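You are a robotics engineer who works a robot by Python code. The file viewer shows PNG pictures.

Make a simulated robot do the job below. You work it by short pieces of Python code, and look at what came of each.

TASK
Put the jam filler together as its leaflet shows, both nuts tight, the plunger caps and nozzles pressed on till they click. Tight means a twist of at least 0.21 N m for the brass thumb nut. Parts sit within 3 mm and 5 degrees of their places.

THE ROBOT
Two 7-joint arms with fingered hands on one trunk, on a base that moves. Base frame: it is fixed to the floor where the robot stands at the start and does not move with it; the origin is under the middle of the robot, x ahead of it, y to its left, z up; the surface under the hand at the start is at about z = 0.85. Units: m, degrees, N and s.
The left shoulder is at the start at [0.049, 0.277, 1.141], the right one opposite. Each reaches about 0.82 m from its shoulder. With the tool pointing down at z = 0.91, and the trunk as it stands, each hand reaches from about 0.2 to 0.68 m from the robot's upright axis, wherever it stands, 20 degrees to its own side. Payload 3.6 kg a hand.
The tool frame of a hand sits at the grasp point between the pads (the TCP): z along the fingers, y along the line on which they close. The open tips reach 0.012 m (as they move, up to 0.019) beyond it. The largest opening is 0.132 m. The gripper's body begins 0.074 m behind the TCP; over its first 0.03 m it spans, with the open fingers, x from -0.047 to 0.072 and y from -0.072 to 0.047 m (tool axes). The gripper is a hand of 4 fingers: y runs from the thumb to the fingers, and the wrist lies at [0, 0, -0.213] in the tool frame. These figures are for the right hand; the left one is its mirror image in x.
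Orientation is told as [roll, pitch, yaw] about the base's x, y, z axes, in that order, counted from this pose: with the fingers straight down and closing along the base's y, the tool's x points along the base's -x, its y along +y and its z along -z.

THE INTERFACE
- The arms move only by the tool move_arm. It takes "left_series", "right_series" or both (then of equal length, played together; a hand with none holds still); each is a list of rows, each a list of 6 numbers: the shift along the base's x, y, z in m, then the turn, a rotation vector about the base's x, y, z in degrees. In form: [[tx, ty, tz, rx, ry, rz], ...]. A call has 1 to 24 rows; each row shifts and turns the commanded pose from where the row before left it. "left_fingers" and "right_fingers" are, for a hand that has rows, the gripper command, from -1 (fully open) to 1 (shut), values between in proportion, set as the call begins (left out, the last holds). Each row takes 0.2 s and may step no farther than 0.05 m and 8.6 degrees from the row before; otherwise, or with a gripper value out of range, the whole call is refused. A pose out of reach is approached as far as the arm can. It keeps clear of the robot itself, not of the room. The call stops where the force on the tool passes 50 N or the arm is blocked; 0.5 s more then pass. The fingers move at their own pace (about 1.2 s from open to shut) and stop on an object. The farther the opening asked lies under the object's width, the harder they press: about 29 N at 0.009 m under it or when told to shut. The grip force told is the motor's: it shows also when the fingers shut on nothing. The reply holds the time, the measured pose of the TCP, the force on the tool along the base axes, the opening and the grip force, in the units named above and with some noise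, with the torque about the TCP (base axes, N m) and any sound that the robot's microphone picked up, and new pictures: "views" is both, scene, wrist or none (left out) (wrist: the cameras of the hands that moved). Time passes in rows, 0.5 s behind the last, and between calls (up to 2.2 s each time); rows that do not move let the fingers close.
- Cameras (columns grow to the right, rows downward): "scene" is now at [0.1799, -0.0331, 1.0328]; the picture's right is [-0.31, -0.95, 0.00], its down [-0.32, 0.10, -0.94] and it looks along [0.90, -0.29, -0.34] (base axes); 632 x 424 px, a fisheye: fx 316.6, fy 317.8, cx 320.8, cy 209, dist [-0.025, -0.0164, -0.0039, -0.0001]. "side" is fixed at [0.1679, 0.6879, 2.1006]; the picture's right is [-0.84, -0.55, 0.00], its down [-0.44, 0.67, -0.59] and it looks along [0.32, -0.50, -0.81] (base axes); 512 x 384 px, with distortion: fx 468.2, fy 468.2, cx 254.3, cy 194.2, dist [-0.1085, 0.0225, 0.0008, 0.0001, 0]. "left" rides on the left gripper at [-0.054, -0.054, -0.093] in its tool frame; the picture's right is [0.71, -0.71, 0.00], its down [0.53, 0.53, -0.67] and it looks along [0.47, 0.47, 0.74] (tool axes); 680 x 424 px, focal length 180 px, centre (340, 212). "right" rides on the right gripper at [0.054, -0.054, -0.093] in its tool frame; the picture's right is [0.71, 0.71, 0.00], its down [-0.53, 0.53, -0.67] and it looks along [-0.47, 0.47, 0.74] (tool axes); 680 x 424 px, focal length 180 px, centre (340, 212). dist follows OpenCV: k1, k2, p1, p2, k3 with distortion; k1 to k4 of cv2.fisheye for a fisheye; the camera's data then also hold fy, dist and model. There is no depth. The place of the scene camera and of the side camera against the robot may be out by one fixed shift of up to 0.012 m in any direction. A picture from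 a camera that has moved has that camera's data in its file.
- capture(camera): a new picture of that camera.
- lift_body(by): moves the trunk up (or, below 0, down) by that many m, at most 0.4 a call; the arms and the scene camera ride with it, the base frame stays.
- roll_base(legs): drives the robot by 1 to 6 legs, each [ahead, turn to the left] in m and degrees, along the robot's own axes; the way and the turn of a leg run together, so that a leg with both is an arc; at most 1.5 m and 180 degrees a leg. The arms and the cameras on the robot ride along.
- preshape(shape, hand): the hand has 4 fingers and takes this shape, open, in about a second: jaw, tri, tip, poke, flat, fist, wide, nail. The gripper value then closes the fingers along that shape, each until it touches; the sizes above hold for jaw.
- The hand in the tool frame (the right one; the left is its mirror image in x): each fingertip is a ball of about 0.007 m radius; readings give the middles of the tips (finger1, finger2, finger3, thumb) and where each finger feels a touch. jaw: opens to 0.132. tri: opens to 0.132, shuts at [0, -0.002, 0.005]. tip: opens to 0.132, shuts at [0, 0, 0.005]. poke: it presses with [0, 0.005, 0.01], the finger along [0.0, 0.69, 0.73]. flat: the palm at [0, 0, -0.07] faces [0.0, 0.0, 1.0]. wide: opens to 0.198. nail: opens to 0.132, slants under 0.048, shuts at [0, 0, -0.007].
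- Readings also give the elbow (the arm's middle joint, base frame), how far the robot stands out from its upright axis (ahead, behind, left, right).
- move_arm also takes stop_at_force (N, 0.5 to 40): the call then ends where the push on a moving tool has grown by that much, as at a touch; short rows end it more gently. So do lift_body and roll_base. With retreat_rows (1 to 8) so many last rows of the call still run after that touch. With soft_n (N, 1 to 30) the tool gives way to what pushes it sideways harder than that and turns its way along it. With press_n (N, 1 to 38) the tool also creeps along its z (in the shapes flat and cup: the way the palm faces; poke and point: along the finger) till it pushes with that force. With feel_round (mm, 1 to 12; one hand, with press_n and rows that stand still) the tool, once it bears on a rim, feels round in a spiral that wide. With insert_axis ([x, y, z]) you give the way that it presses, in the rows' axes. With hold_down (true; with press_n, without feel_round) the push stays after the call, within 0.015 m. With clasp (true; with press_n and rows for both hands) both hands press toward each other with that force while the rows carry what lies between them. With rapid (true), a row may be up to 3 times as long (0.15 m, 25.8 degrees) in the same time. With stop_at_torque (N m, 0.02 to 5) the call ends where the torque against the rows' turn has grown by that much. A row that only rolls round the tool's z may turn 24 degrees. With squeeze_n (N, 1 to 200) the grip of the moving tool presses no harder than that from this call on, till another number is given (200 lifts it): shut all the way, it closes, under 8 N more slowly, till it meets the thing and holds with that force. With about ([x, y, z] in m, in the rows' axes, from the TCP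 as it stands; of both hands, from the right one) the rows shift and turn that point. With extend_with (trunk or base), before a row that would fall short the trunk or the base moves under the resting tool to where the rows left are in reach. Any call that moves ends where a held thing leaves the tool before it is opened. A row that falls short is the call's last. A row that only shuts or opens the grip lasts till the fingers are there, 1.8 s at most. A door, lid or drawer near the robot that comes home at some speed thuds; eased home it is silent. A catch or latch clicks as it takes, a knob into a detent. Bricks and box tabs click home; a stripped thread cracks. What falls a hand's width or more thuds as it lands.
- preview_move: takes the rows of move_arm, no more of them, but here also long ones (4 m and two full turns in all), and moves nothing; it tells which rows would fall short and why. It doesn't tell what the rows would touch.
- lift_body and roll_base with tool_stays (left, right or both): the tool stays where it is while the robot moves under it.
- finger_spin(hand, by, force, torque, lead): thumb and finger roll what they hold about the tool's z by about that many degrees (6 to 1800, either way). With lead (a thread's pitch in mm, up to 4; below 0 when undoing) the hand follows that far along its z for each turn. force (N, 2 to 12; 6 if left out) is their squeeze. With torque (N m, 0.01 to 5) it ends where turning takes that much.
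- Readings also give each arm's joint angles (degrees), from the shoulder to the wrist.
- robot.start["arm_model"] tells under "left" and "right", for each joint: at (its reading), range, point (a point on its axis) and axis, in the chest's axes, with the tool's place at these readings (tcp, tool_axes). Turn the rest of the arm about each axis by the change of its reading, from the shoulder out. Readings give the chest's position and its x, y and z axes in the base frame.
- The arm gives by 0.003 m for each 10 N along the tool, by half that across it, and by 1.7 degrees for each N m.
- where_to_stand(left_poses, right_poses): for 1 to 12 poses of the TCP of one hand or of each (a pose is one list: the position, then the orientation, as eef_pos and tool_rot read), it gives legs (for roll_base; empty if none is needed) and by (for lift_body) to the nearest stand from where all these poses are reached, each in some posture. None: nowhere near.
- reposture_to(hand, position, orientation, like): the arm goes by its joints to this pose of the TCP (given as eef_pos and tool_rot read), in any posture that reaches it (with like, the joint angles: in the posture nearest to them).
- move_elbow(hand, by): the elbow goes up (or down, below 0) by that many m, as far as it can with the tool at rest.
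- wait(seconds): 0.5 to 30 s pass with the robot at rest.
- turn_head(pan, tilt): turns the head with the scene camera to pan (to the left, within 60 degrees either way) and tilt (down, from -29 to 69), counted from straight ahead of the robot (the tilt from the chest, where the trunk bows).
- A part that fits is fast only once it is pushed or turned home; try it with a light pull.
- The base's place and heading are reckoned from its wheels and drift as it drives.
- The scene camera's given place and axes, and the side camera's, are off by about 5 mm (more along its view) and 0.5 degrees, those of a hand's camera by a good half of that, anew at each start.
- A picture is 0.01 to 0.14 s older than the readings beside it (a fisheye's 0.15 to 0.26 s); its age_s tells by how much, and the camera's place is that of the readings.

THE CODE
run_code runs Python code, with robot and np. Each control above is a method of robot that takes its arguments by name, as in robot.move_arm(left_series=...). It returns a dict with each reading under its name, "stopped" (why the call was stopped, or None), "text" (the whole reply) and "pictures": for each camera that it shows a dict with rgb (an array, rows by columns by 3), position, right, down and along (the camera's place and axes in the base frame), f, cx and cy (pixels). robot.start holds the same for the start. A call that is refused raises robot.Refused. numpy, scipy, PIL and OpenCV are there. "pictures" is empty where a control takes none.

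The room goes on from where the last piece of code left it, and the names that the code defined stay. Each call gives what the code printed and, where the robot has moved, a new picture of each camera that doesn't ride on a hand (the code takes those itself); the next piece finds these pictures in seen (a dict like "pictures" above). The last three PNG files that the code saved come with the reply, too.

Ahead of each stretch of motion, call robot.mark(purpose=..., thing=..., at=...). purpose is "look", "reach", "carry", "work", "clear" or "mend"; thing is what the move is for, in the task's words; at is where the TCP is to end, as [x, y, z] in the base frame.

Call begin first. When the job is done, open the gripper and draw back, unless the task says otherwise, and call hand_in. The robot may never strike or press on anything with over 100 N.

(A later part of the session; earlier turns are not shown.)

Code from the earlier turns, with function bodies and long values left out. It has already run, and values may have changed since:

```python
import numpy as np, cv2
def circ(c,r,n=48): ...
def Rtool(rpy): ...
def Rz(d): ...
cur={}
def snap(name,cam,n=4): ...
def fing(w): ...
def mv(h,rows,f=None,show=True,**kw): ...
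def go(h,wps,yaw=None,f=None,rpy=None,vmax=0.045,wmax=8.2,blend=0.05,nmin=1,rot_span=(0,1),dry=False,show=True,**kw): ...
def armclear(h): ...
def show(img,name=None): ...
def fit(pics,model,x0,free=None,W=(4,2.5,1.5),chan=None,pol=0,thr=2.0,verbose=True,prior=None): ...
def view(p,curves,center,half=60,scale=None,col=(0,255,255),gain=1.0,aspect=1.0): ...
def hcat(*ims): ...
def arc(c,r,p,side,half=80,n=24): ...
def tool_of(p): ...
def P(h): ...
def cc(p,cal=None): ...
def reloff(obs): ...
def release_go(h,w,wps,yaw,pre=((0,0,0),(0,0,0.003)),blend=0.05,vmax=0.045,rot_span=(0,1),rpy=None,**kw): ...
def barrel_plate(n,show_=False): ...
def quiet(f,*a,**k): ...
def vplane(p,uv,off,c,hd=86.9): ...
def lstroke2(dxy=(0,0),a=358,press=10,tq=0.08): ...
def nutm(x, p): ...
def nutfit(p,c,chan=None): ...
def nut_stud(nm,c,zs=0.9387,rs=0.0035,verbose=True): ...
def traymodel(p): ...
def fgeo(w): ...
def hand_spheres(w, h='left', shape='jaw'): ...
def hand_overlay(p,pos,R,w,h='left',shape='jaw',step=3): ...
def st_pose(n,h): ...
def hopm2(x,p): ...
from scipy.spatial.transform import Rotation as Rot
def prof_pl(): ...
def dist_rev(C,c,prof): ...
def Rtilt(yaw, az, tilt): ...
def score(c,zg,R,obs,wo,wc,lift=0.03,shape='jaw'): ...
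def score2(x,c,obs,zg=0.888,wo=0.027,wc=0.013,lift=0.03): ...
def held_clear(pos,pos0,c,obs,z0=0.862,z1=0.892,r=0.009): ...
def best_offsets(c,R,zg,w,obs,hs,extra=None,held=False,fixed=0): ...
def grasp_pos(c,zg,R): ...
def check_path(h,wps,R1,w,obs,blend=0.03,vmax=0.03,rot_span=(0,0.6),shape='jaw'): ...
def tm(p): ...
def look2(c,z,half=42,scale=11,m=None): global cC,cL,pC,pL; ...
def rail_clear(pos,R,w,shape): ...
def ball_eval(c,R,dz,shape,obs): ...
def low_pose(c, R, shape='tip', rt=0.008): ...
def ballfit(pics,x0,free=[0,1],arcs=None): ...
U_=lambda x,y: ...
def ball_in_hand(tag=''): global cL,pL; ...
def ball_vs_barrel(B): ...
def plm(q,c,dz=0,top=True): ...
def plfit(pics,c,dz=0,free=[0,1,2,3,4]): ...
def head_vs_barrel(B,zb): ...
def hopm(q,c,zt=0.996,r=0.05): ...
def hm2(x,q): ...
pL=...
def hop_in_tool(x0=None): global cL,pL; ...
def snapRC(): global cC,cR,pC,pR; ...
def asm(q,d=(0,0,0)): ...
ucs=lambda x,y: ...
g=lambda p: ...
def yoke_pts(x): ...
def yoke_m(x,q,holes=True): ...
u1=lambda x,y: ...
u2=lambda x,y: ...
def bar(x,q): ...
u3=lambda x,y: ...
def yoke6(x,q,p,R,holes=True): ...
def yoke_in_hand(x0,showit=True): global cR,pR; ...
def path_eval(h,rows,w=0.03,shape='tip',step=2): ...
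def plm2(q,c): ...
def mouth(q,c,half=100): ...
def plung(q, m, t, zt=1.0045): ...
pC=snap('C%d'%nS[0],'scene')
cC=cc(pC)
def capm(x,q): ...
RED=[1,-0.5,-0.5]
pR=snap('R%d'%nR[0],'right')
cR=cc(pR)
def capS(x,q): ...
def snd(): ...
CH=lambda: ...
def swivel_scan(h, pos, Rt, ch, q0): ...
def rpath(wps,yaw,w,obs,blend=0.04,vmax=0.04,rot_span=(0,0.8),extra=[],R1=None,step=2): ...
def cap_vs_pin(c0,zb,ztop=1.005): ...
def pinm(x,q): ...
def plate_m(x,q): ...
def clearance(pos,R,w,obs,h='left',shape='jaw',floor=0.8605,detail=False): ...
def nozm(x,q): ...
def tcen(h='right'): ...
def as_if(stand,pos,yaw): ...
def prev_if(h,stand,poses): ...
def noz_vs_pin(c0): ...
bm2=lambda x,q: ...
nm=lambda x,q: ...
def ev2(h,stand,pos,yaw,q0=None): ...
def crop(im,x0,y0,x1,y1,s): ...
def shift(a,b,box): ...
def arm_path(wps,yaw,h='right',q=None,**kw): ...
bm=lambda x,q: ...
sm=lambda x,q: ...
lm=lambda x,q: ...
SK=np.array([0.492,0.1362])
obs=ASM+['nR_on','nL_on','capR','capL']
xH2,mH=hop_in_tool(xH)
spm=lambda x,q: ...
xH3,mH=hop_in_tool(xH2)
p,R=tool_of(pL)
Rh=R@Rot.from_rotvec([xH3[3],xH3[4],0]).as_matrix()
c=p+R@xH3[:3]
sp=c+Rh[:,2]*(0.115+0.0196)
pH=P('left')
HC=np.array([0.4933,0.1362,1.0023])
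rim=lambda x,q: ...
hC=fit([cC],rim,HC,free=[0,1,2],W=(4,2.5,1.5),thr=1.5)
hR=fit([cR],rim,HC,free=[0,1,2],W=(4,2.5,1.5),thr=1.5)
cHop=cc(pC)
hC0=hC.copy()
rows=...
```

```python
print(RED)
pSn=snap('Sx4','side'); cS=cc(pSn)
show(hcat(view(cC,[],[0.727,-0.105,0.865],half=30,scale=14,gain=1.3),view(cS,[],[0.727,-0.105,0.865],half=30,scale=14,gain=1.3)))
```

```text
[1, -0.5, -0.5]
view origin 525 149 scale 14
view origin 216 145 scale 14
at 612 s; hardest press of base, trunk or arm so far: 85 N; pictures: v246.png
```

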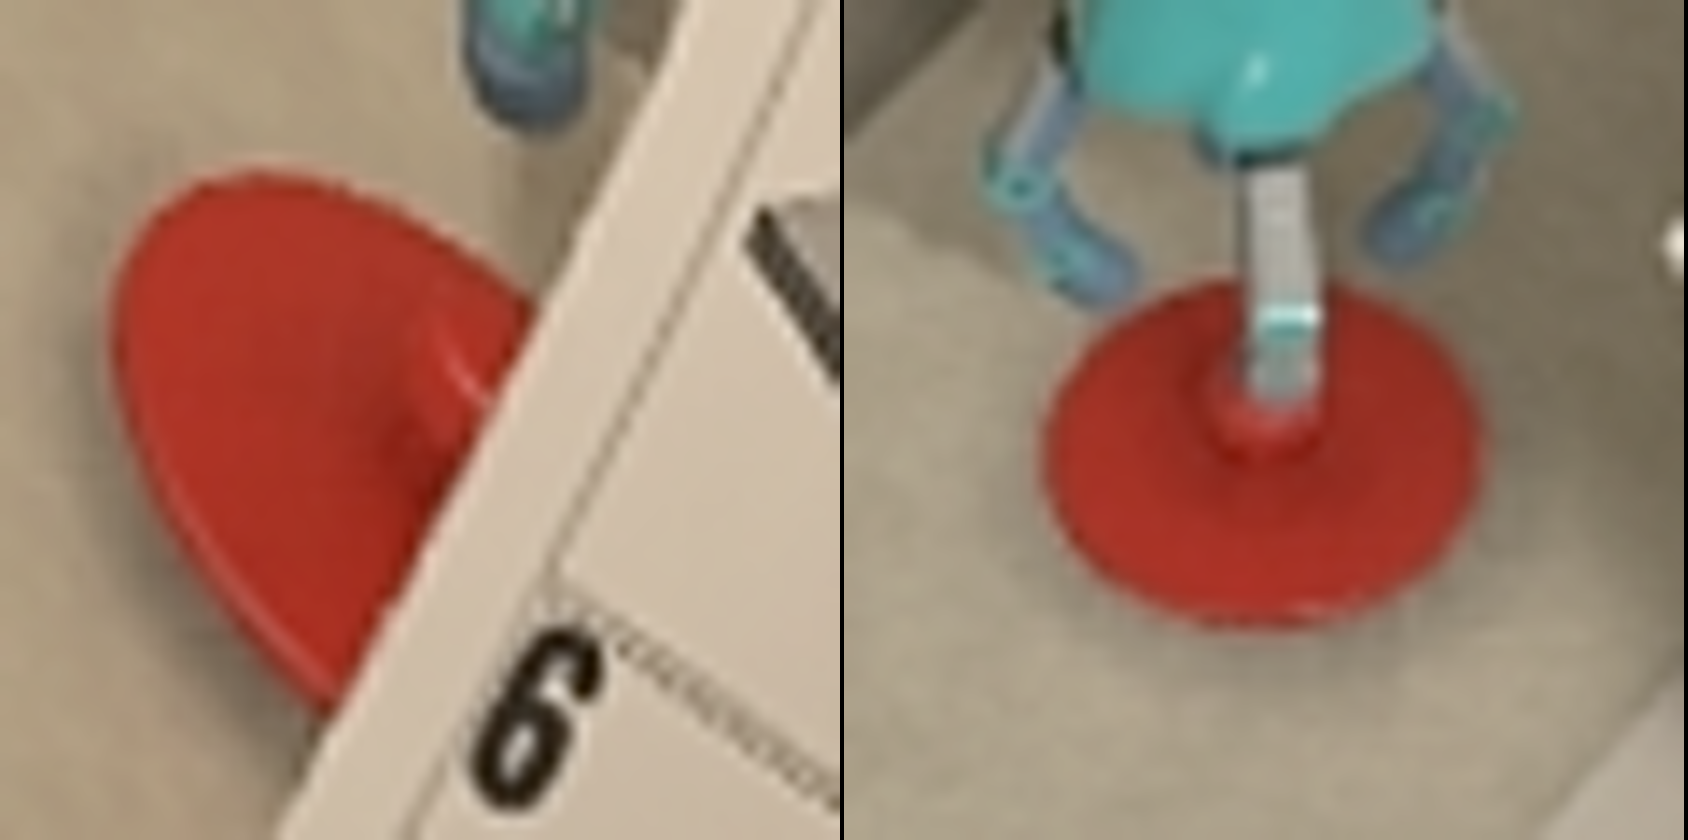

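```python
def lidm(x,q):
    # x: cx,cy,ztop,r,thick
    return [arc([x[0],x[1],x[2]-x[4]],x[3],q,1,80,36),arc([x[0],x[1],x[2]],x[3],q,-1,80,36)]
for zt in (0.858,0.862,0.866):
    xl=fit([cR],lidm,[0.727,-0.108,zt,0.052,0.003],free=[0,1,3],W=(6,3,1.5),chan=RED,thr=2)
    km=lambda x,q:[circ([xl[0]+x[2],xl[1],x[0]],x[1],40)]
    xk=fit([cR],km,[zt+0.022,0.012,0],W=(5,3,1.5),thr=0.8)
xl3=fit([cR,cC],lidm,[0.727,-0.108,0.862,0.052,0.003],free=[0,1,2,3],W=(4,3,1.5),chan=RED,thr=2)
xl=xl3; xk=fit([cR],km,[xl[2]+0.022,0.012,0],W=(5,3,1.5),thr=0.8)
kn=[circ([xl[0],xl[1],xk[0]],xk[1],40),circ([xl[0],xl[1],xl[2]],xk[1],40)]
show(hcat(view(cR,lidm(xl,cR)+kn,[0.727,-0.105,0.865],half=65,scale=7,gain=1.3),view(cC,lidm(xl,cC)+kn,[0.727,-0.105,0.865],half=30,scale=14,gain=1.3)))
```

```text
fit [ 0.7276 -0.1063  0.858   0.0532  0.003 ] n 64 mad 0.15
fit [0.8837 0.0131 0.0003] n 41 mad 0.14
fit [ 0.7274 -0.1079  0.862   0.0521  0.003 ] n 64 mad 0.13
fit [0.8871 0.0128 0.0003] n 41 mad 0.14
fit [ 0.7272 -0.1095  0.866   0.0509  0.003 ] n 64 mad 0.12
fit [0.8905 0.0125 0.0003] n 41 mad 0.11
fit [ 0.7274 -0.107   0.8594  0.0527  0.003 ] n 110 mad 0.29
fit [0.8853 0.013  0.0005] n 41 mad 0.14
view origin 269 83 scale 7
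view origin 525 149 scale 14
at 612 s; hardest press of base, trunk or arm so far: 85 N; pictures: v247.png
```

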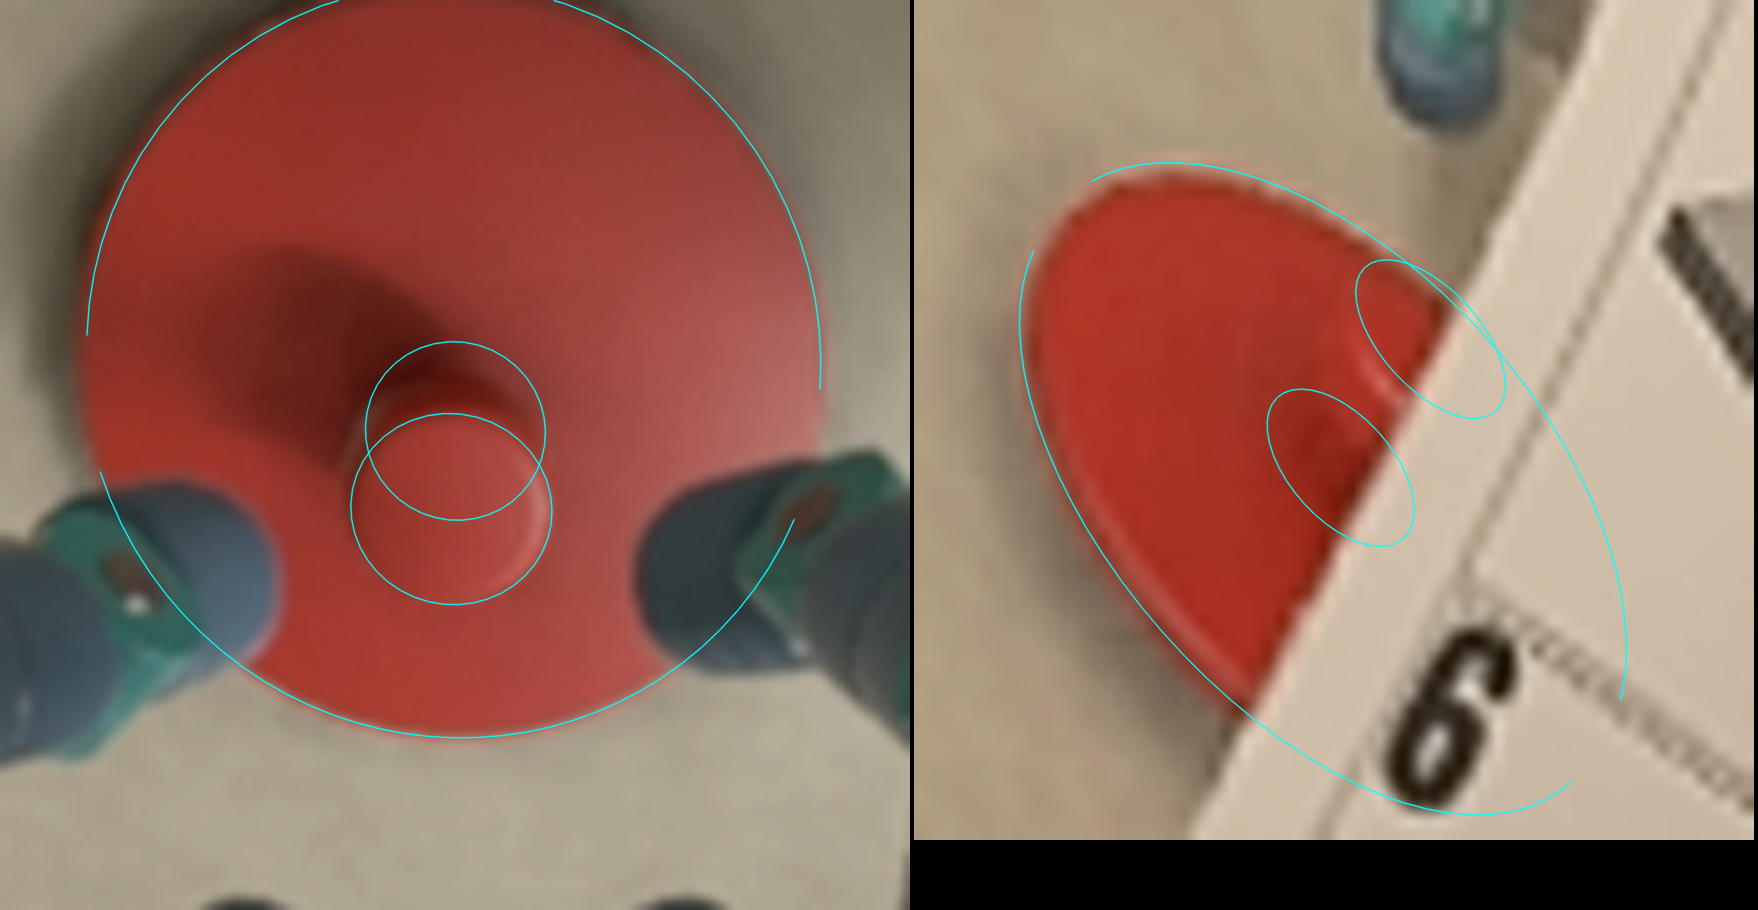

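```python
pR_lid1=pR; cL1=cc(pR)
robot.mark(purpose='reach',thing='red lid',at=[0.7272,-0.1068,0.885])
go('right',[[0.7272,-0.1068,0.92],[0.7272,-0.1068,0.885]],yaw=42,f=fing(0.043),vmax=0.018,blend=0.015); print(armclear('right'))
snapRC(); p,R=tool_of(pR); print(p)
xl2=fit([cL1,cR],lidm,xl,free=[0,1,2,3],W=(4,3,1.5),chan=RED,thr=2)
km=lambda x,q:[circ([x[2],x[3],x[0]],x[1],40)]
xk=fit([cL1,cR],km,[xl2[2]+0.025,0.013,xl2[0],xl2[1]],W=(4,3,1.5),thr=0.8)
kn=[circ([xk[2],xk[3],xk[0]],xk[1],40),arc([xk[2],xk[3],xk[0]-0.008],xk[1],cR,1,80,20)]
show(hcat(view(cR,lidm(xl2,cR)+kn,[0.727,-0.107,0.87],half=100,scale=4.5,gain=1.3),view(cR,[],[0.727,-0.107,0.878],half=45,scale=10,gain=1.4)))
```

```text
t=613.5 stopped=None right pos=[0.7264, -0.1079, 0.8853] rot=[0.2, 0.0, 42.0] F=[-0.6, 0.9, -0.5] M=[0.03, 0.01, -0.02] w=0.0428 grip=0.1 elbow=[0.5708, -0.3105, 1.2399] q=[41.0, 55.8, -65.8, 73.5, 73.3, -62.7, -73.3]
    right_fingertips: [[0.028, 0.0002, 0.0051], [0.0002, 0.0282, 0.0047], [-0.0281, -0.0006, 0.0053], [-0.0005, -0.0276, 0.0046]]
    right joints allow a turn about the tool's z of: [320.0, -100.0]
    hardest press of base, trunk or arm so far: 85 N
    stops so far: 3
[0.036 0.263 0.311]
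[ 0.7279 -0.1069  0.8848]
fit [ 0.7289 -0.1062  0.8574  0.0533  0.003 ] n 119 mad 0.3
fit [ 0.8801  0.0133  0.7289 -0.1047] n 80 mad 0.46
view origin 235 87 scale 4.5
view origin 290 149 scale 10
at 614 s; hardest press of base, trunk or arm so far: 85 N; pictures: scene, side, v248.png
```

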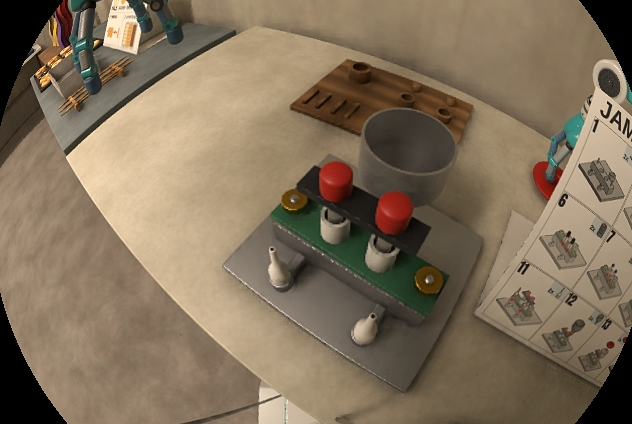

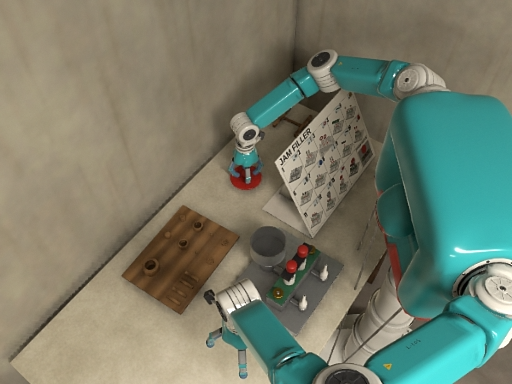

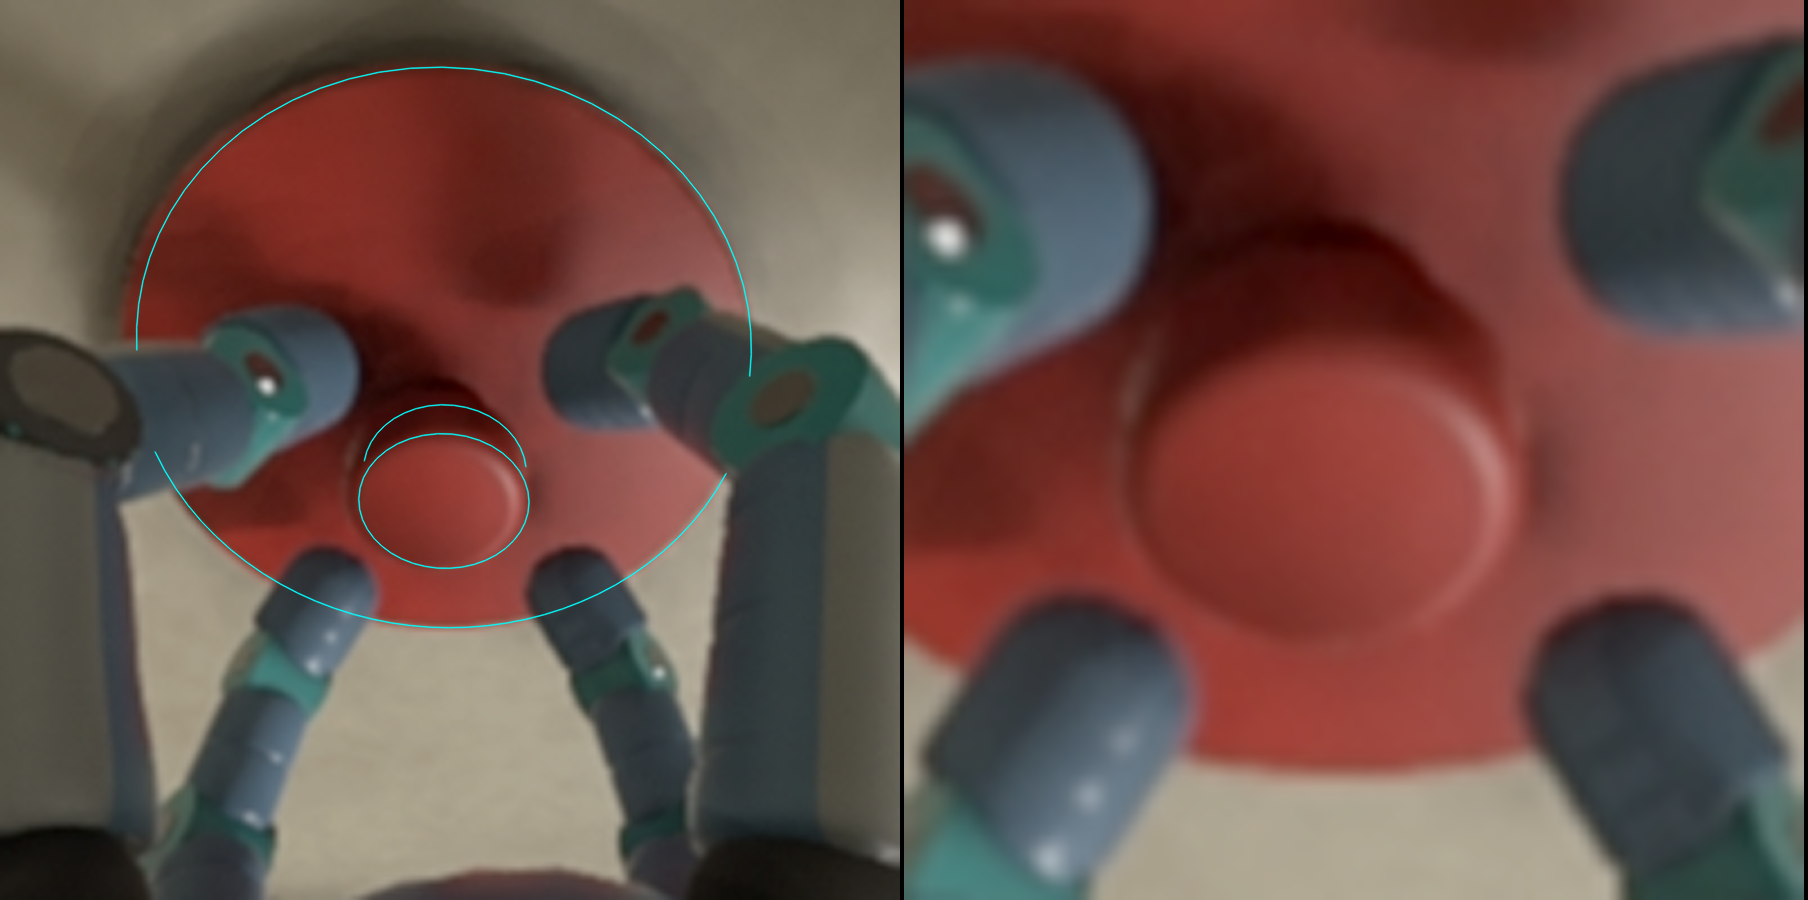

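```python
print(P('right'))
for zt in (0.857,0.859,0.861,0.863):
    xa=fit([cR],lidm,[0.7295,-0.1065,zt,0.053,0.003],free=[0,1,3],W=(4,3,1.5),chan=RED,thr=2,verbose=False)
    xb=fit([cL1],lidm,[0.7275,-0.1065,zt,0.053,0.003],free=[0,1,3],W=(4,3,1.5),chan=RED,thr=2,verbose=False)
    out=[]
    for q,x_ in ((cR,xa),(cL1,xb)):
        km=lambda x,q_:[circ([x_[0]+x[2],x_[1],x[0]],x[1],40)]
        out.append(fit([q],km,[zt+0.025,0.013,0],W=(4,3,1.5),thr=0.8,verbose=False))
    print(zt,xa.round(4),xb.round(4),out[0].round(4),out[1].round(4))
xa=fit([cR],lidm,[0.7295,-0.1065,0.859,0.053,0.003],free=[0,1,3],W=(4,3,1.5),chan=RED,thr=2)
show(view(cR,[circ([xa[0],xa[1],z],0.013,40) for z in (0.884,)]+[arc([xa[0],xa[1],z],0.013,cR,1,85,20) for z in (0.878,0.872)]+[arc([xa[0],xa[1],0.859],0.008,cR,1,85,20)],[0.727,-0.107,0.878],half=45,scale=11,gain=1.7))
```

```text
[ 0.7279 -0.1069  0.8848]
0.857 [ 0.7298 -0.1059  0.857   0.0538  0.003 ] [ 0.7277 -0.1059  0.857   0.0535  0.003 ] [0.8821 0.0129 0.    ] [0.8829 0.0132 0.0003]
0.859 [ 0.7297 -0.1071  0.859   0.0529  0.003 ] [ 0.7276 -0.1067  0.859   0.0529  0.003 ] [0.8837 0.0127 0.    ] [0.8846 0.0131 0.0003]
0.861 [ 0.7295 -0.1084  0.861   0.052   0.003 ] [ 0.7275 -0.1075  0.861   0.0523  0.003 ] [0.8853 0.0124 0.    ] [0.8863 0.0129 0.0003]
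0.863 [ 0.7293 -0.1096  0.863   0.0511  0.003 ] [ 0.7274 -0.1083  0.863   0.0518  0.003 ] [0.8869 0.0122 0.0001] [0.8879 0.0128 0.0003]
fit [ 0.7297 -0.1071  0.859   0.0529  0.003 ] n 59 mad 0.16
view origin 290 149 scale 11
at 614 s; hardest press of base, trunk or arm so far: 85 N; pictures: v249.png
```

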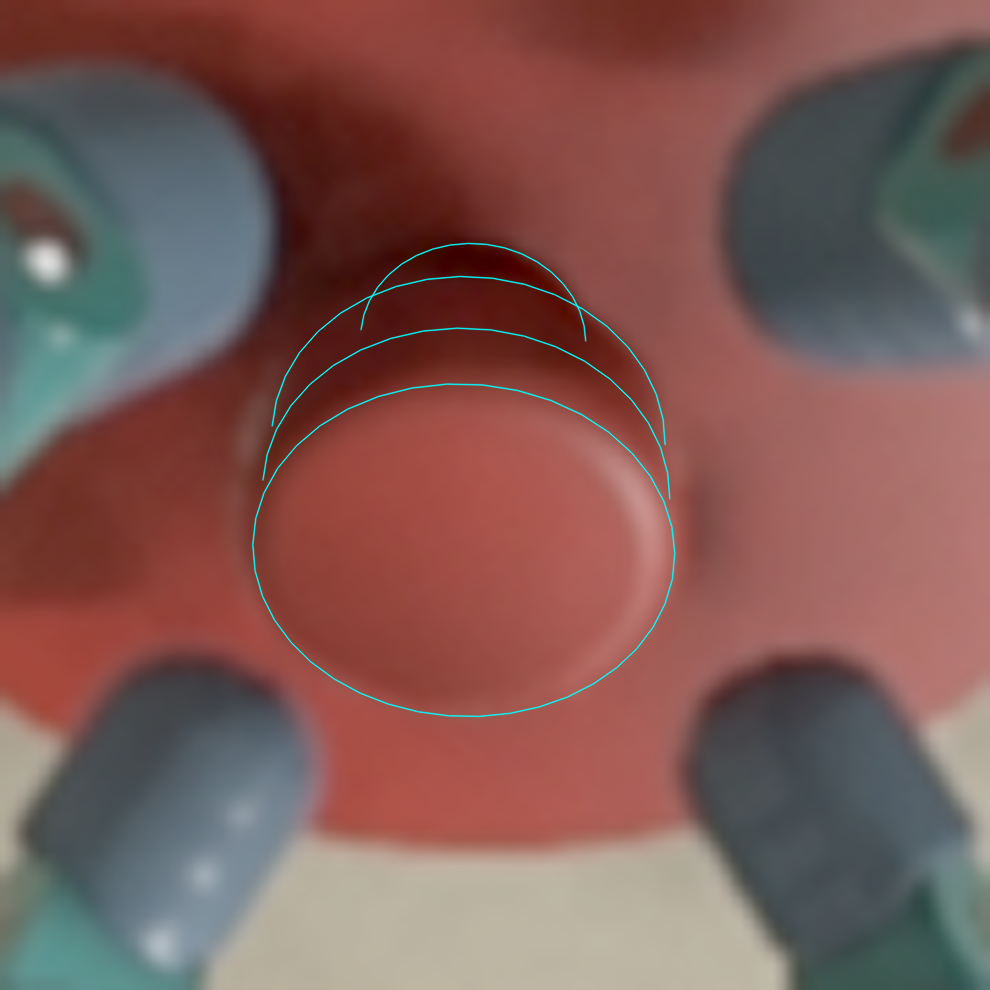

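```python
mv('right',[[0.0012,0,-0.0025]]+[[0,0,0]]*4,f=1,squeeze_n=20)
snapRC(); p,R=tool_of(pR); zgL=(p[2]+cur['right_eef_pos'][2])/2; print(zgL,tcen())
def lid_in_tool(x0,free=(0,1,2,3,4),show_=True,q=None,pp=None):
    q=q or cR; p,R=tool_of(pp or pR)
    def m(x,q_):
        Rh=R@Rot.from_rotvec([x[3],x[4],0]).as_matrix(); c=p+R@x[:3]; a0=np.radians(-45)
        ring=lambda r,z,t:c+Rh[:,2]*z+r*(np.cos(t)[:,None]*Rh[:,0]+np.sin(t)[:,None]*Rh[:,1])
        return [ring(0.0529,0.003,a0+np.radians(np.linspace(-75,75,40))),ring(0.0529,0,a0+np.pi+np.radians(np.linspace(-16,16,10))),ring(0.0529,0,a0+np.radians(np.linspace(112,135,8))),ring(0.0529,0,a0-np.radians(np.linspace(112,135,8)))]
    x=fit([q],m,x0,free=free,W=(4,2.5,1.5),chan=RED,thr=2)
    print('lid top centre in tool',x[:3].round(4),'tilt',np.degrees(x[3:]).round(2))
    if show_: show(view(q,m(x,q),p+R@x[:3],half=100,scale=5,gain=1.3))
    return x,m
xLid,mLid=lid_in_tool([0,0,zgL-0.859,0,0])
```

```text
t=615.0 stopped=None right pos=[0.7283, -0.1074, 0.8832] rot=[0.2, 0.0, 42.0] F=[0.5, 0.6, -0.5] M=[-0.01, 0.01, -0.01] w=0.0207 grip=14.1 elbow=[0.5715, -0.3086, 1.2379] q=[41.0, 55.4, -65.8, 72.5, 73.4, -62.6, -73.9]
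    right_mean force: [0.23, -0.3, 0.18]
    right_fingertips: [[0.0183, 0.0002, 0.0054], [-0.0002, 0.0193, 0.0045], [-0.0167, 0.0002, 0.0053], [-0.0005, -0.0165, 0.005]]
    right_touch: [[0.0133, -0.0006, 0.0059], [0.0007, 0.015, 0.0064], [-0.0142, 0.0015, 0.0049], [-0.0002, -0.0129, 0.0064]]
    right joints allow a turn about the tool's z of: [320.0, -100.0]
    hardest press of base, trunk or arm so far: 85 N
    stops so far: 3
0.8837586321395787 [-0.0005  0.001   0.    ]
fit [-0.0002  0.0022  0.0226  0.0159  0.0265] n 61 mad 0.13
lid top centre in tool [-0.0002  0.0022  0.0226] tilt [0.91 1.52]
view origin 236 84 scale 5
at 615 s; hardest press of base, trunk or arm so far: 85 N; pictures: scene, side, v250.png
```

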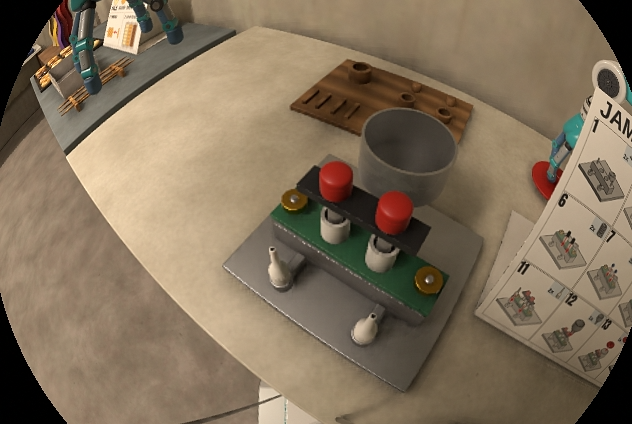

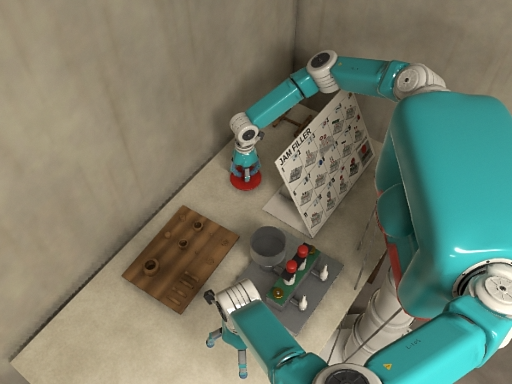

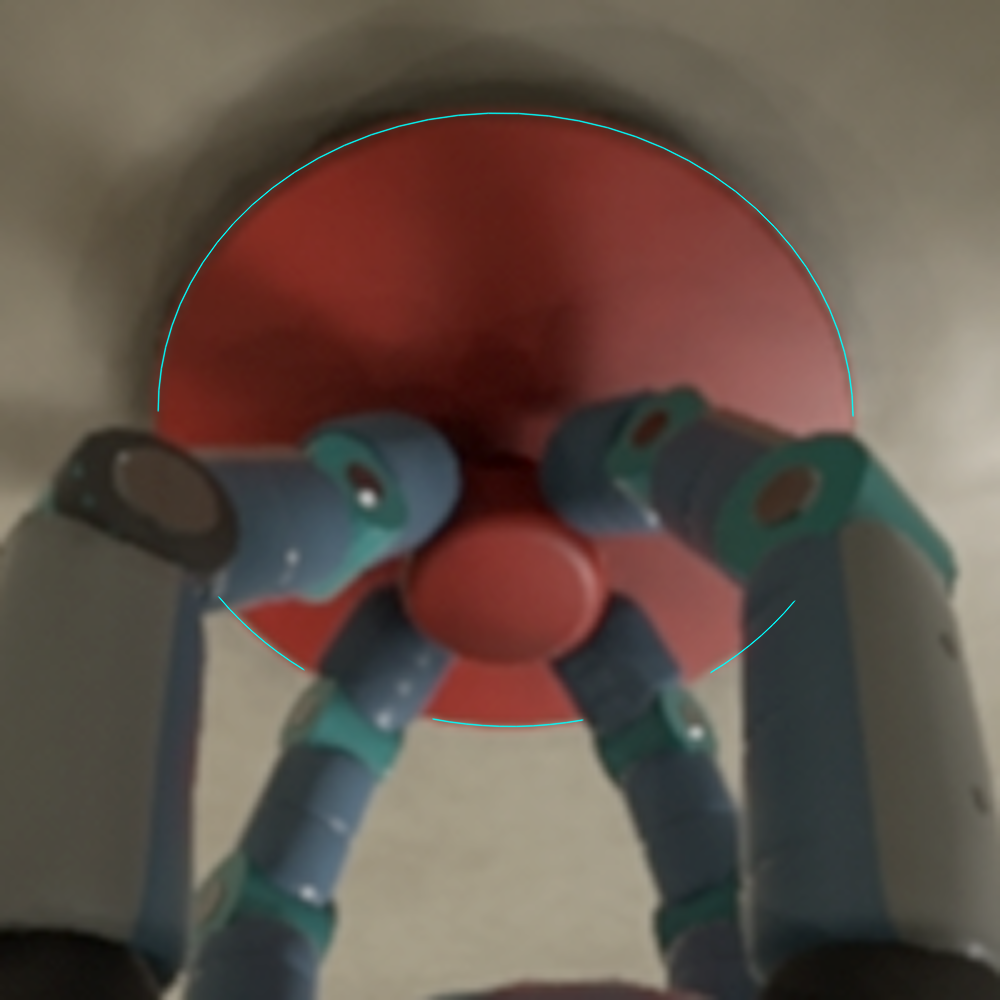

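```python
p0=P('right'); offL=Rtool([0,0,42])@np.array([xLid[0],xLid[1],0]); TL=np.array([0.4933,0.1361])-offL[:2]; print(TL)
robot.mark(purpose='carry',thing='red lid',at=[TL[0],TL[1],1.028])
rows=rpath([[p0[0],p0[1],0.97],[0.725,0.04,1.055],[0.61,0.13,1.075],[TL[0],TL[1],1.07],[TL[0],TL[1],1.05]],42,0.025,obs,blend=[0.05,0.06,0.05,0.015],vmax=0.04,step=2,extra=[[0,0,-0.022,0,0,0]])
```

```text
[0.4946 0.1344]
i x y z err leaf body wall handleaf obst q4 q2 elbow
[0.0, 0.729, -0.108, 0.897, 0.0, 0.042, 0.266, 0.309, 0.118, 0.077, 74.0, 57.0, 0.57, -0.31, 1.25]
[2.0, 0.729, -0.098, 0.962, 0.0, 0.08, 0.277, 0.295, 0.112, 0.129, 84.0, 62.0, 0.58, -0.32, 1.28]
[4.0, 0.727, -0.037, 1.01, 0.0, 0.093, 0.266, 0.333, 0.106, 0.187, 84.0, 58.0, 0.6, -0.29, 1.29]
[6.0, 0.716, 0.031, 1.047, 0.0, 0.096, 0.25, 0.386, 0.1, 0.225, 81.0, 50.0, 0.61, -0.23, 1.3]
[8.0, 0.665, 0.087, 1.065, 0.0, 0.093, 0.232, 0.403, 0.076, 0.221, 85.0, 44.0, 0.61, -0.2, 1.3]
[10.0, 0.598, 0.126, 1.073, 0.0, 0.109, 0.213, 0.404, 0.071, 0.157, 92.0, 38.0, 0.6, -0.16, 1.29]
[12.0, 0.519, 0.133, 1.071, 0.0, 0.108, 0.185, 0.404, 0.099, 0.088, 103.0, 34.0, 0.59, -0.15, 1.28]
[14.0, 0.495, 0.134, 1.05, 0.0, 0.093, 0.168, 0.403, 0.107, 0.056, 104.0, 32.0, 0.59, -0.14, 1.27]
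[15.0, 0.495, 0.134, 1.028, 0.0, 0.081, 0.17, 0.403, 0.098, 0.044, 102.0, 31.0, 0.58, -0.14, 1.26]
min obst 0.044 max q4 105
15 every row is in reach
at 615 s; hardest press of base, trunk or arm so far: 85 N; pictures: scene, side
```

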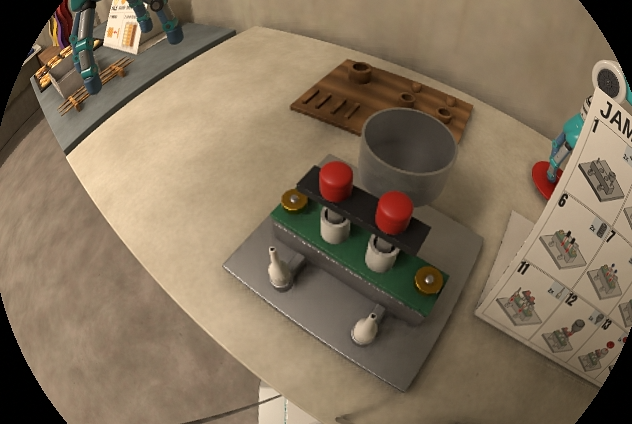

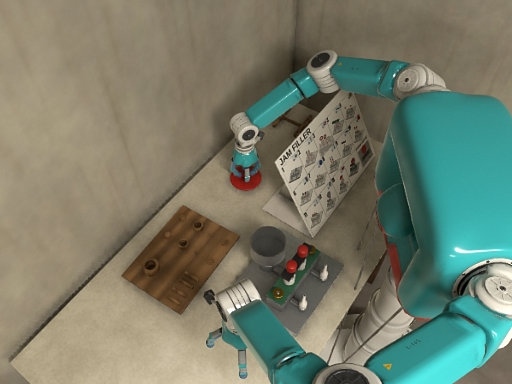

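```python
rows=rpath([[p0[0],p0[1],0.97],[0.725,0.04,1.055],[0.61,0.13,1.078],[TL[0],TL[1],1.074],[TL[0],TL[1],1.056]],42,0.025,obs,blend=[0.05,0.06,0.05,0.015],vmax=0.04,step=20)
mv('right',rows); print(armclear('right'))
snapRC(); xLid2,mLid=lid_in_tool(xLid,show_=False); p,R=tool_of(pR); cl=p+R@xLid2[:3]; print(p,cl)
show(hcat(view(cR,mLid(xLid2,cR)+rim([0.4933,0.136,1.0005],cR),[0.4933,0.136,1.02],half=100,scale=4.5,gain=1.3),view(cC,lidm([*cl,0.0529,0.003],cC)+rim(hC0,cC),[0.4933,0.136,1.015],half=70,scale=6.5,gain=1.3)))
```

```text
i x y z err leaf body wall handleaf obst q4 q2 elbow
[0.0, 0.729, -0.108, 0.897, 0.0, 0.042, 0.266, 0.309, 0.118, 0.077, 74.0, 57.0, 0.57, -0.31, 1.25]
[14.0, 0.495, 0.134, 1.056, 0.0, 0.096, 0.168, 0.403, 0.109, 0.059, 105.0, 32.0, 0.59, -0.14, 1.27]
min obst 0.059 max q4 105
15 every row is in reach
t=618.5 stopped=None right pos=[0.4962, 0.1358, 1.0537] rot=[-0.5, -0.3, 41.9] F=[-0.6, 0.2, -1.0] M=[-0.04, -0.04, 0.03] w=0.0207 grip=20.0 elbow=[0.5886, -0.1371, 1.2752] q=[65.0, 32.5, -69.9, 104.7, 70.9, -90.9, -16.9]
    right_fingertips: [[0.0171, 0.0, 0.0057], [-0.0002, 0.0193, 0.0045], [-0.0169, 0.0007, 0.0034], [0.0003, -0.0148, 0.0047]]
    right_touch: [[0.0126, 0.0, 0.0049], [0.0005, 0.0161, 0.0049], [-0.0132, 0.002, 0.0057], [-0.0004, -0.0113, 0.0044]]
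    right joints allow a turn about the tool's z of: [200.0, -160.0]
    hardest press of base, trunk or arm so far: 85 N
    stops so far: 3
[0.1   0.166 0.403]
fit [-0.0005  0.0035  0.0221  0.0293 -0.    ] n 60 mad 0.12
lid top centre in tool [-0.0005  0.0035  0.0221] tilt [ 1.68 -0.  ]
[0.4962 0.1348 1.0533] [0.4945 0.1376 1.0311]
view origin 239 76 scale 4.5
view origin 344 53 scale 6.5
at 618 s; hardest press of base, trunk or arm so far: 85 N; pictures: scene, side, v251.png
```

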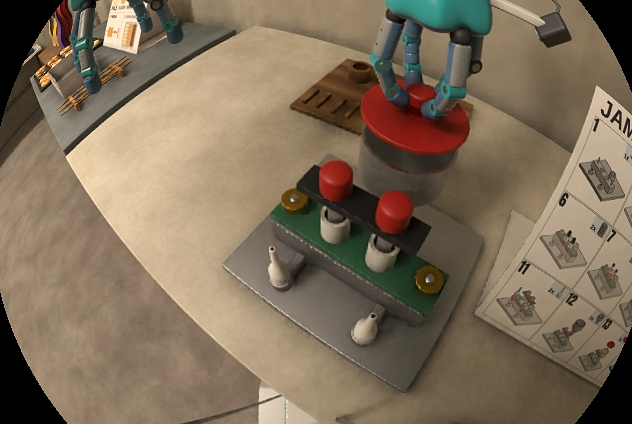

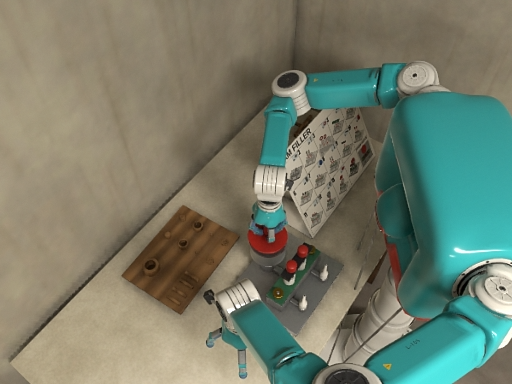

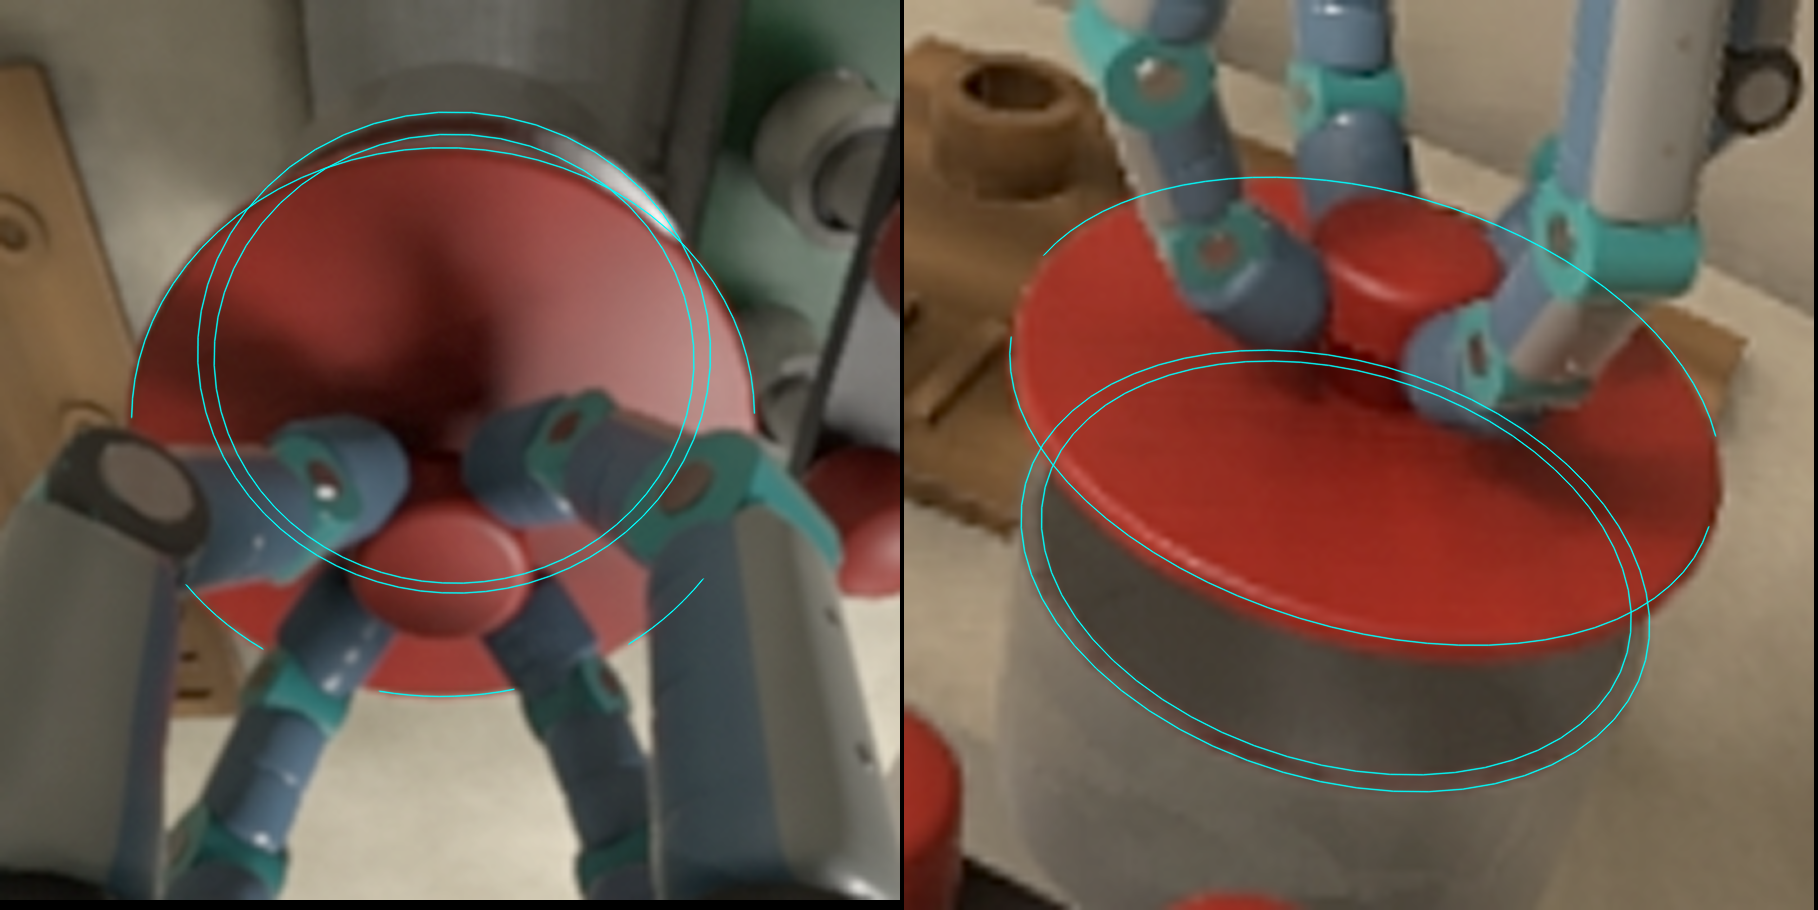

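```python
def tring(x,r,dz,t):
    Rh=Rot.from_rotvec([x[3],x[4],0]).as_matrix(); return np.array(x[:3])+Rh[:,2]*dz+r*(np.cos(t)[:,None]*Rh[:,0]+np.sin(t)[:,None]*Rh[:,1])
def az(q,c): return np.arctan2(*(q['position']-np.array(c[:3]))[[1,0]])
def lidC(x,q):
    a=az(q,x); D=np.radians
    return [tring(x,0.0529,-0.0035,a+D(np.linspace(-80,80,50))),tring(x,0.0529,0,a+D(np.linspace(92,125,12))),tring(x,0.0529,0,a-D(np.linspace(92,120,12)))]
def lid_vs_rim():
    global lC,rC,rR
    p,R=tool_of(pR); cl=p+R@xLid2[:3]; Rl=R@Rot.from_rotvec([xLid2[3],xLid2[4],0]).as_matrix(); up=-Rl[:,2]; print('lid up by hand cam (deg x,y)',np.degrees(up[:2]).round(2))
    lC=fit([cC],lidC,[*cl,-up[1],up[0]],W=(4,2.5,1.5),chan=RED,thr=2); print('scene lid up',np.degrees([lC[4],-lC[3]]).round(2))
    lC3=fit([cC],lidC,[*cl,-up[1],up[0]],free=[0,1,2],W=(4,2.5,1.5),chan=RED,thr=2)
    rm=lambda x,q:[tring(x,0.0501,0,np.linspace(0,2*np.pi,60)),tring(x,0.047,0,np.linspace(0,2*np.pi,60))]
    rC=fit([cHop],rm,[*hC0,0,0],W=(2.5,1.5),thr=1.5); print('scene rim up',np.degrees([rC[4],-rC[3]]).round(2))
    rmR=lambda x,q:[tring([*x,0,0],0.0501,0,az(q,x)+np.radians(np.linspace(-40,50,30))),tring([*x,0,0],0.047,0,az(q,x)+np.radians(np.linspace(-18,22,14)))]
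    rR=fit([cR],rmR,[0.4933,0.136,1.0005],free=[0,1],W=(3,2,1.2),thr=1.5)
    d=reloff([(cC,hC0,lC3[:3]),(cR,rR,cl)])
    show(hcat(view(cR,rmR(rR,cR),[0.4933,0.10,1.0],half=60,scale=7,gain=1.3),view(cC,lidC(lC,cC),[0.4933,0.136,1.015],half=70,scale=6,gain=1.3)))
    print('scene only',lC3[:3]-hC0,'right only',cl-rR)
    return d
d=lid_vs_rim()
```

```text
lid up by hand cam (deg x,y) [-1.65  1.43]
fit [ 0.496   0.1376  1.0293  0.0099 -0.0251] n 73 mad 0.1
scene lid up [-1.44 -0.57]
fit [ 0.4956  0.1375  1.0296 -0.0249 -0.0288] n 73 mad 0.42
fit [0.4933 0.136  0.9986 0.0064 0.0043] n 118 mad 0.12
scene rim up [ 0.25 -0.37]
fit [0.4929 0.1363 1.0005] n 44 mad 0.22
held - target [0.0015 0.0011 0.0314] res [0.00032, 0.00021]
view origin 277 61 scale 7
view origin 344 53 scale 6
scene only [0.0022 0.0015 0.0311] right only [0.0015 0.0014 0.0306]
at 618 s; hardest press of base, trunk or arm so far: 85 N; pictures: v252.png
```

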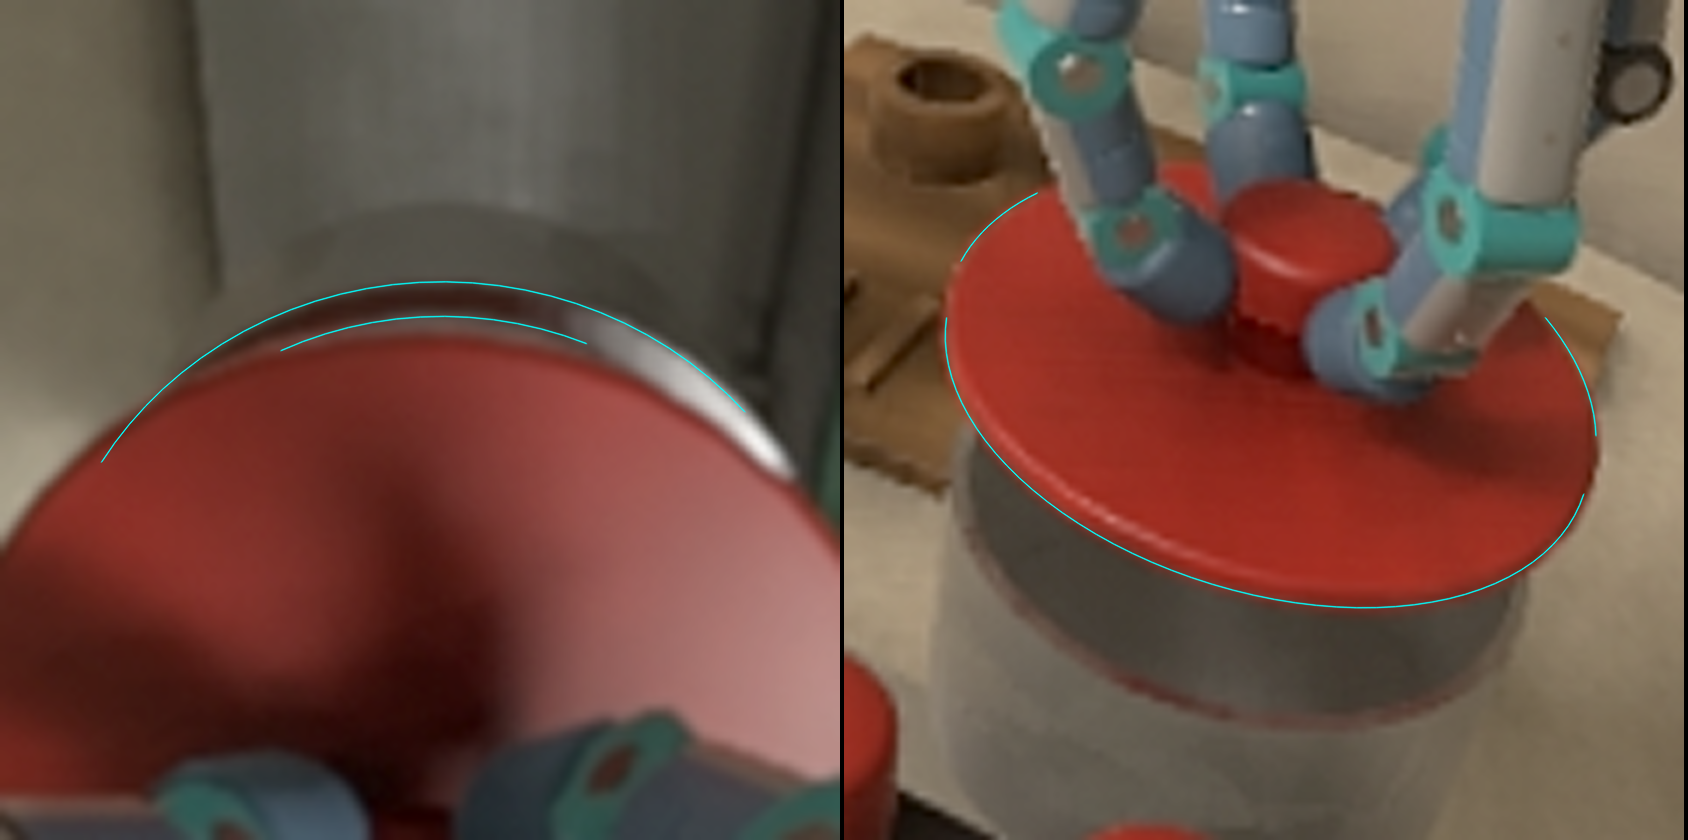

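```python
robot.mark(purpose='carry',thing='red lid',at=[0.4953,0.1338,1.026])
rows=[[-0.0003,-0.0004,-0.006,0.1,0.5,0]]*3+[[0,0,-0.002]]*8
mv('right',rows,stop_at_force=5); print(snd())
snapRC(); xLid2,mLid=lid_in_tool(xLid2,show_=False); d=lid_vs_rim()
```

```text
t=621.3 stopped=stopped in row 11 (right hand): the force on the tool changed by as much as was asked; the commanded pose now lies on the row's line, as far along as the tool got right pos=[0.4935, 0.1346, 1.0258] rot=[0.7, 0.6, 42.0] F=[-0.7, -0.3, -1.1] M=[-0.02, -0.04, 0.0] w=0.0208 grip=19.7 elbow=[0.5865, -0.1439, 1.2588] q=[62.3, 31.9, -71.2, 102.5, 69.1, -88.1, -18.7]
    right_fingertips: [[0.0171, 0.0, 0.0057], [-0.0002, 0.0193, 0.0045], [-0.0169, 0.0007, 0.0034], [0.0003, -0.0148, 0.0047]]
    right_touch: [[0.0126, 0.0003, 0.005], [-0.0002, 0.0155, 0.0053], [-0.0127, 0.0014, 0.0052], [-0.0002, -0.0111, 0.0048]]
    right joints allow a turn about the tool's z of: [210.0, -160.0]
    hardest press of base, trunk or arm so far: 85 N
    stops so far: 3
    stopped in row 11 (right hand): the force on the tool changed by as much as was asked; the commanded pose now lies on the row's line, as far along as the tool got
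[]
fit [-0.0005  0.0032  0.0227  0.028  -0.0015] n 61 mad 0.12
lid top centre in tool [-0.0005  0.0032  0.0227] tilt [ 1.61 -0.09]
lid up by hand cam (deg x,y) [-0.24  1.06]
fit [ 0.4934  0.1364  1.0012 -0.0018 -0.0035] n 74 mad 0.1
scene lid up [-0.2   0.11]
fit [ 0.4931  0.1364  1.0015 -0.0185 -0.0042] n 74 mad 0.11
fit [0.4933 0.136  0.9986 0.0064 0.0043] n 118 mad 0.12
scene rim up [ 0.25 -0.37]
fit [0.4927 0.1351 1.0005] n 30 mad 0.23
held - target [-0.0003  0.0007  0.0033] res [0.00049, 0.0003]
view origin 273 75 scale 7
view origin 344 53 scale 6
scene only [-0.0003  0.0004  0.003 ] right only [-0.0002  0.0013  0.003 ]
at 621 s; hardest press of base, trunk or arm so far: 85 N; pictures: scene, side, v253.png
```

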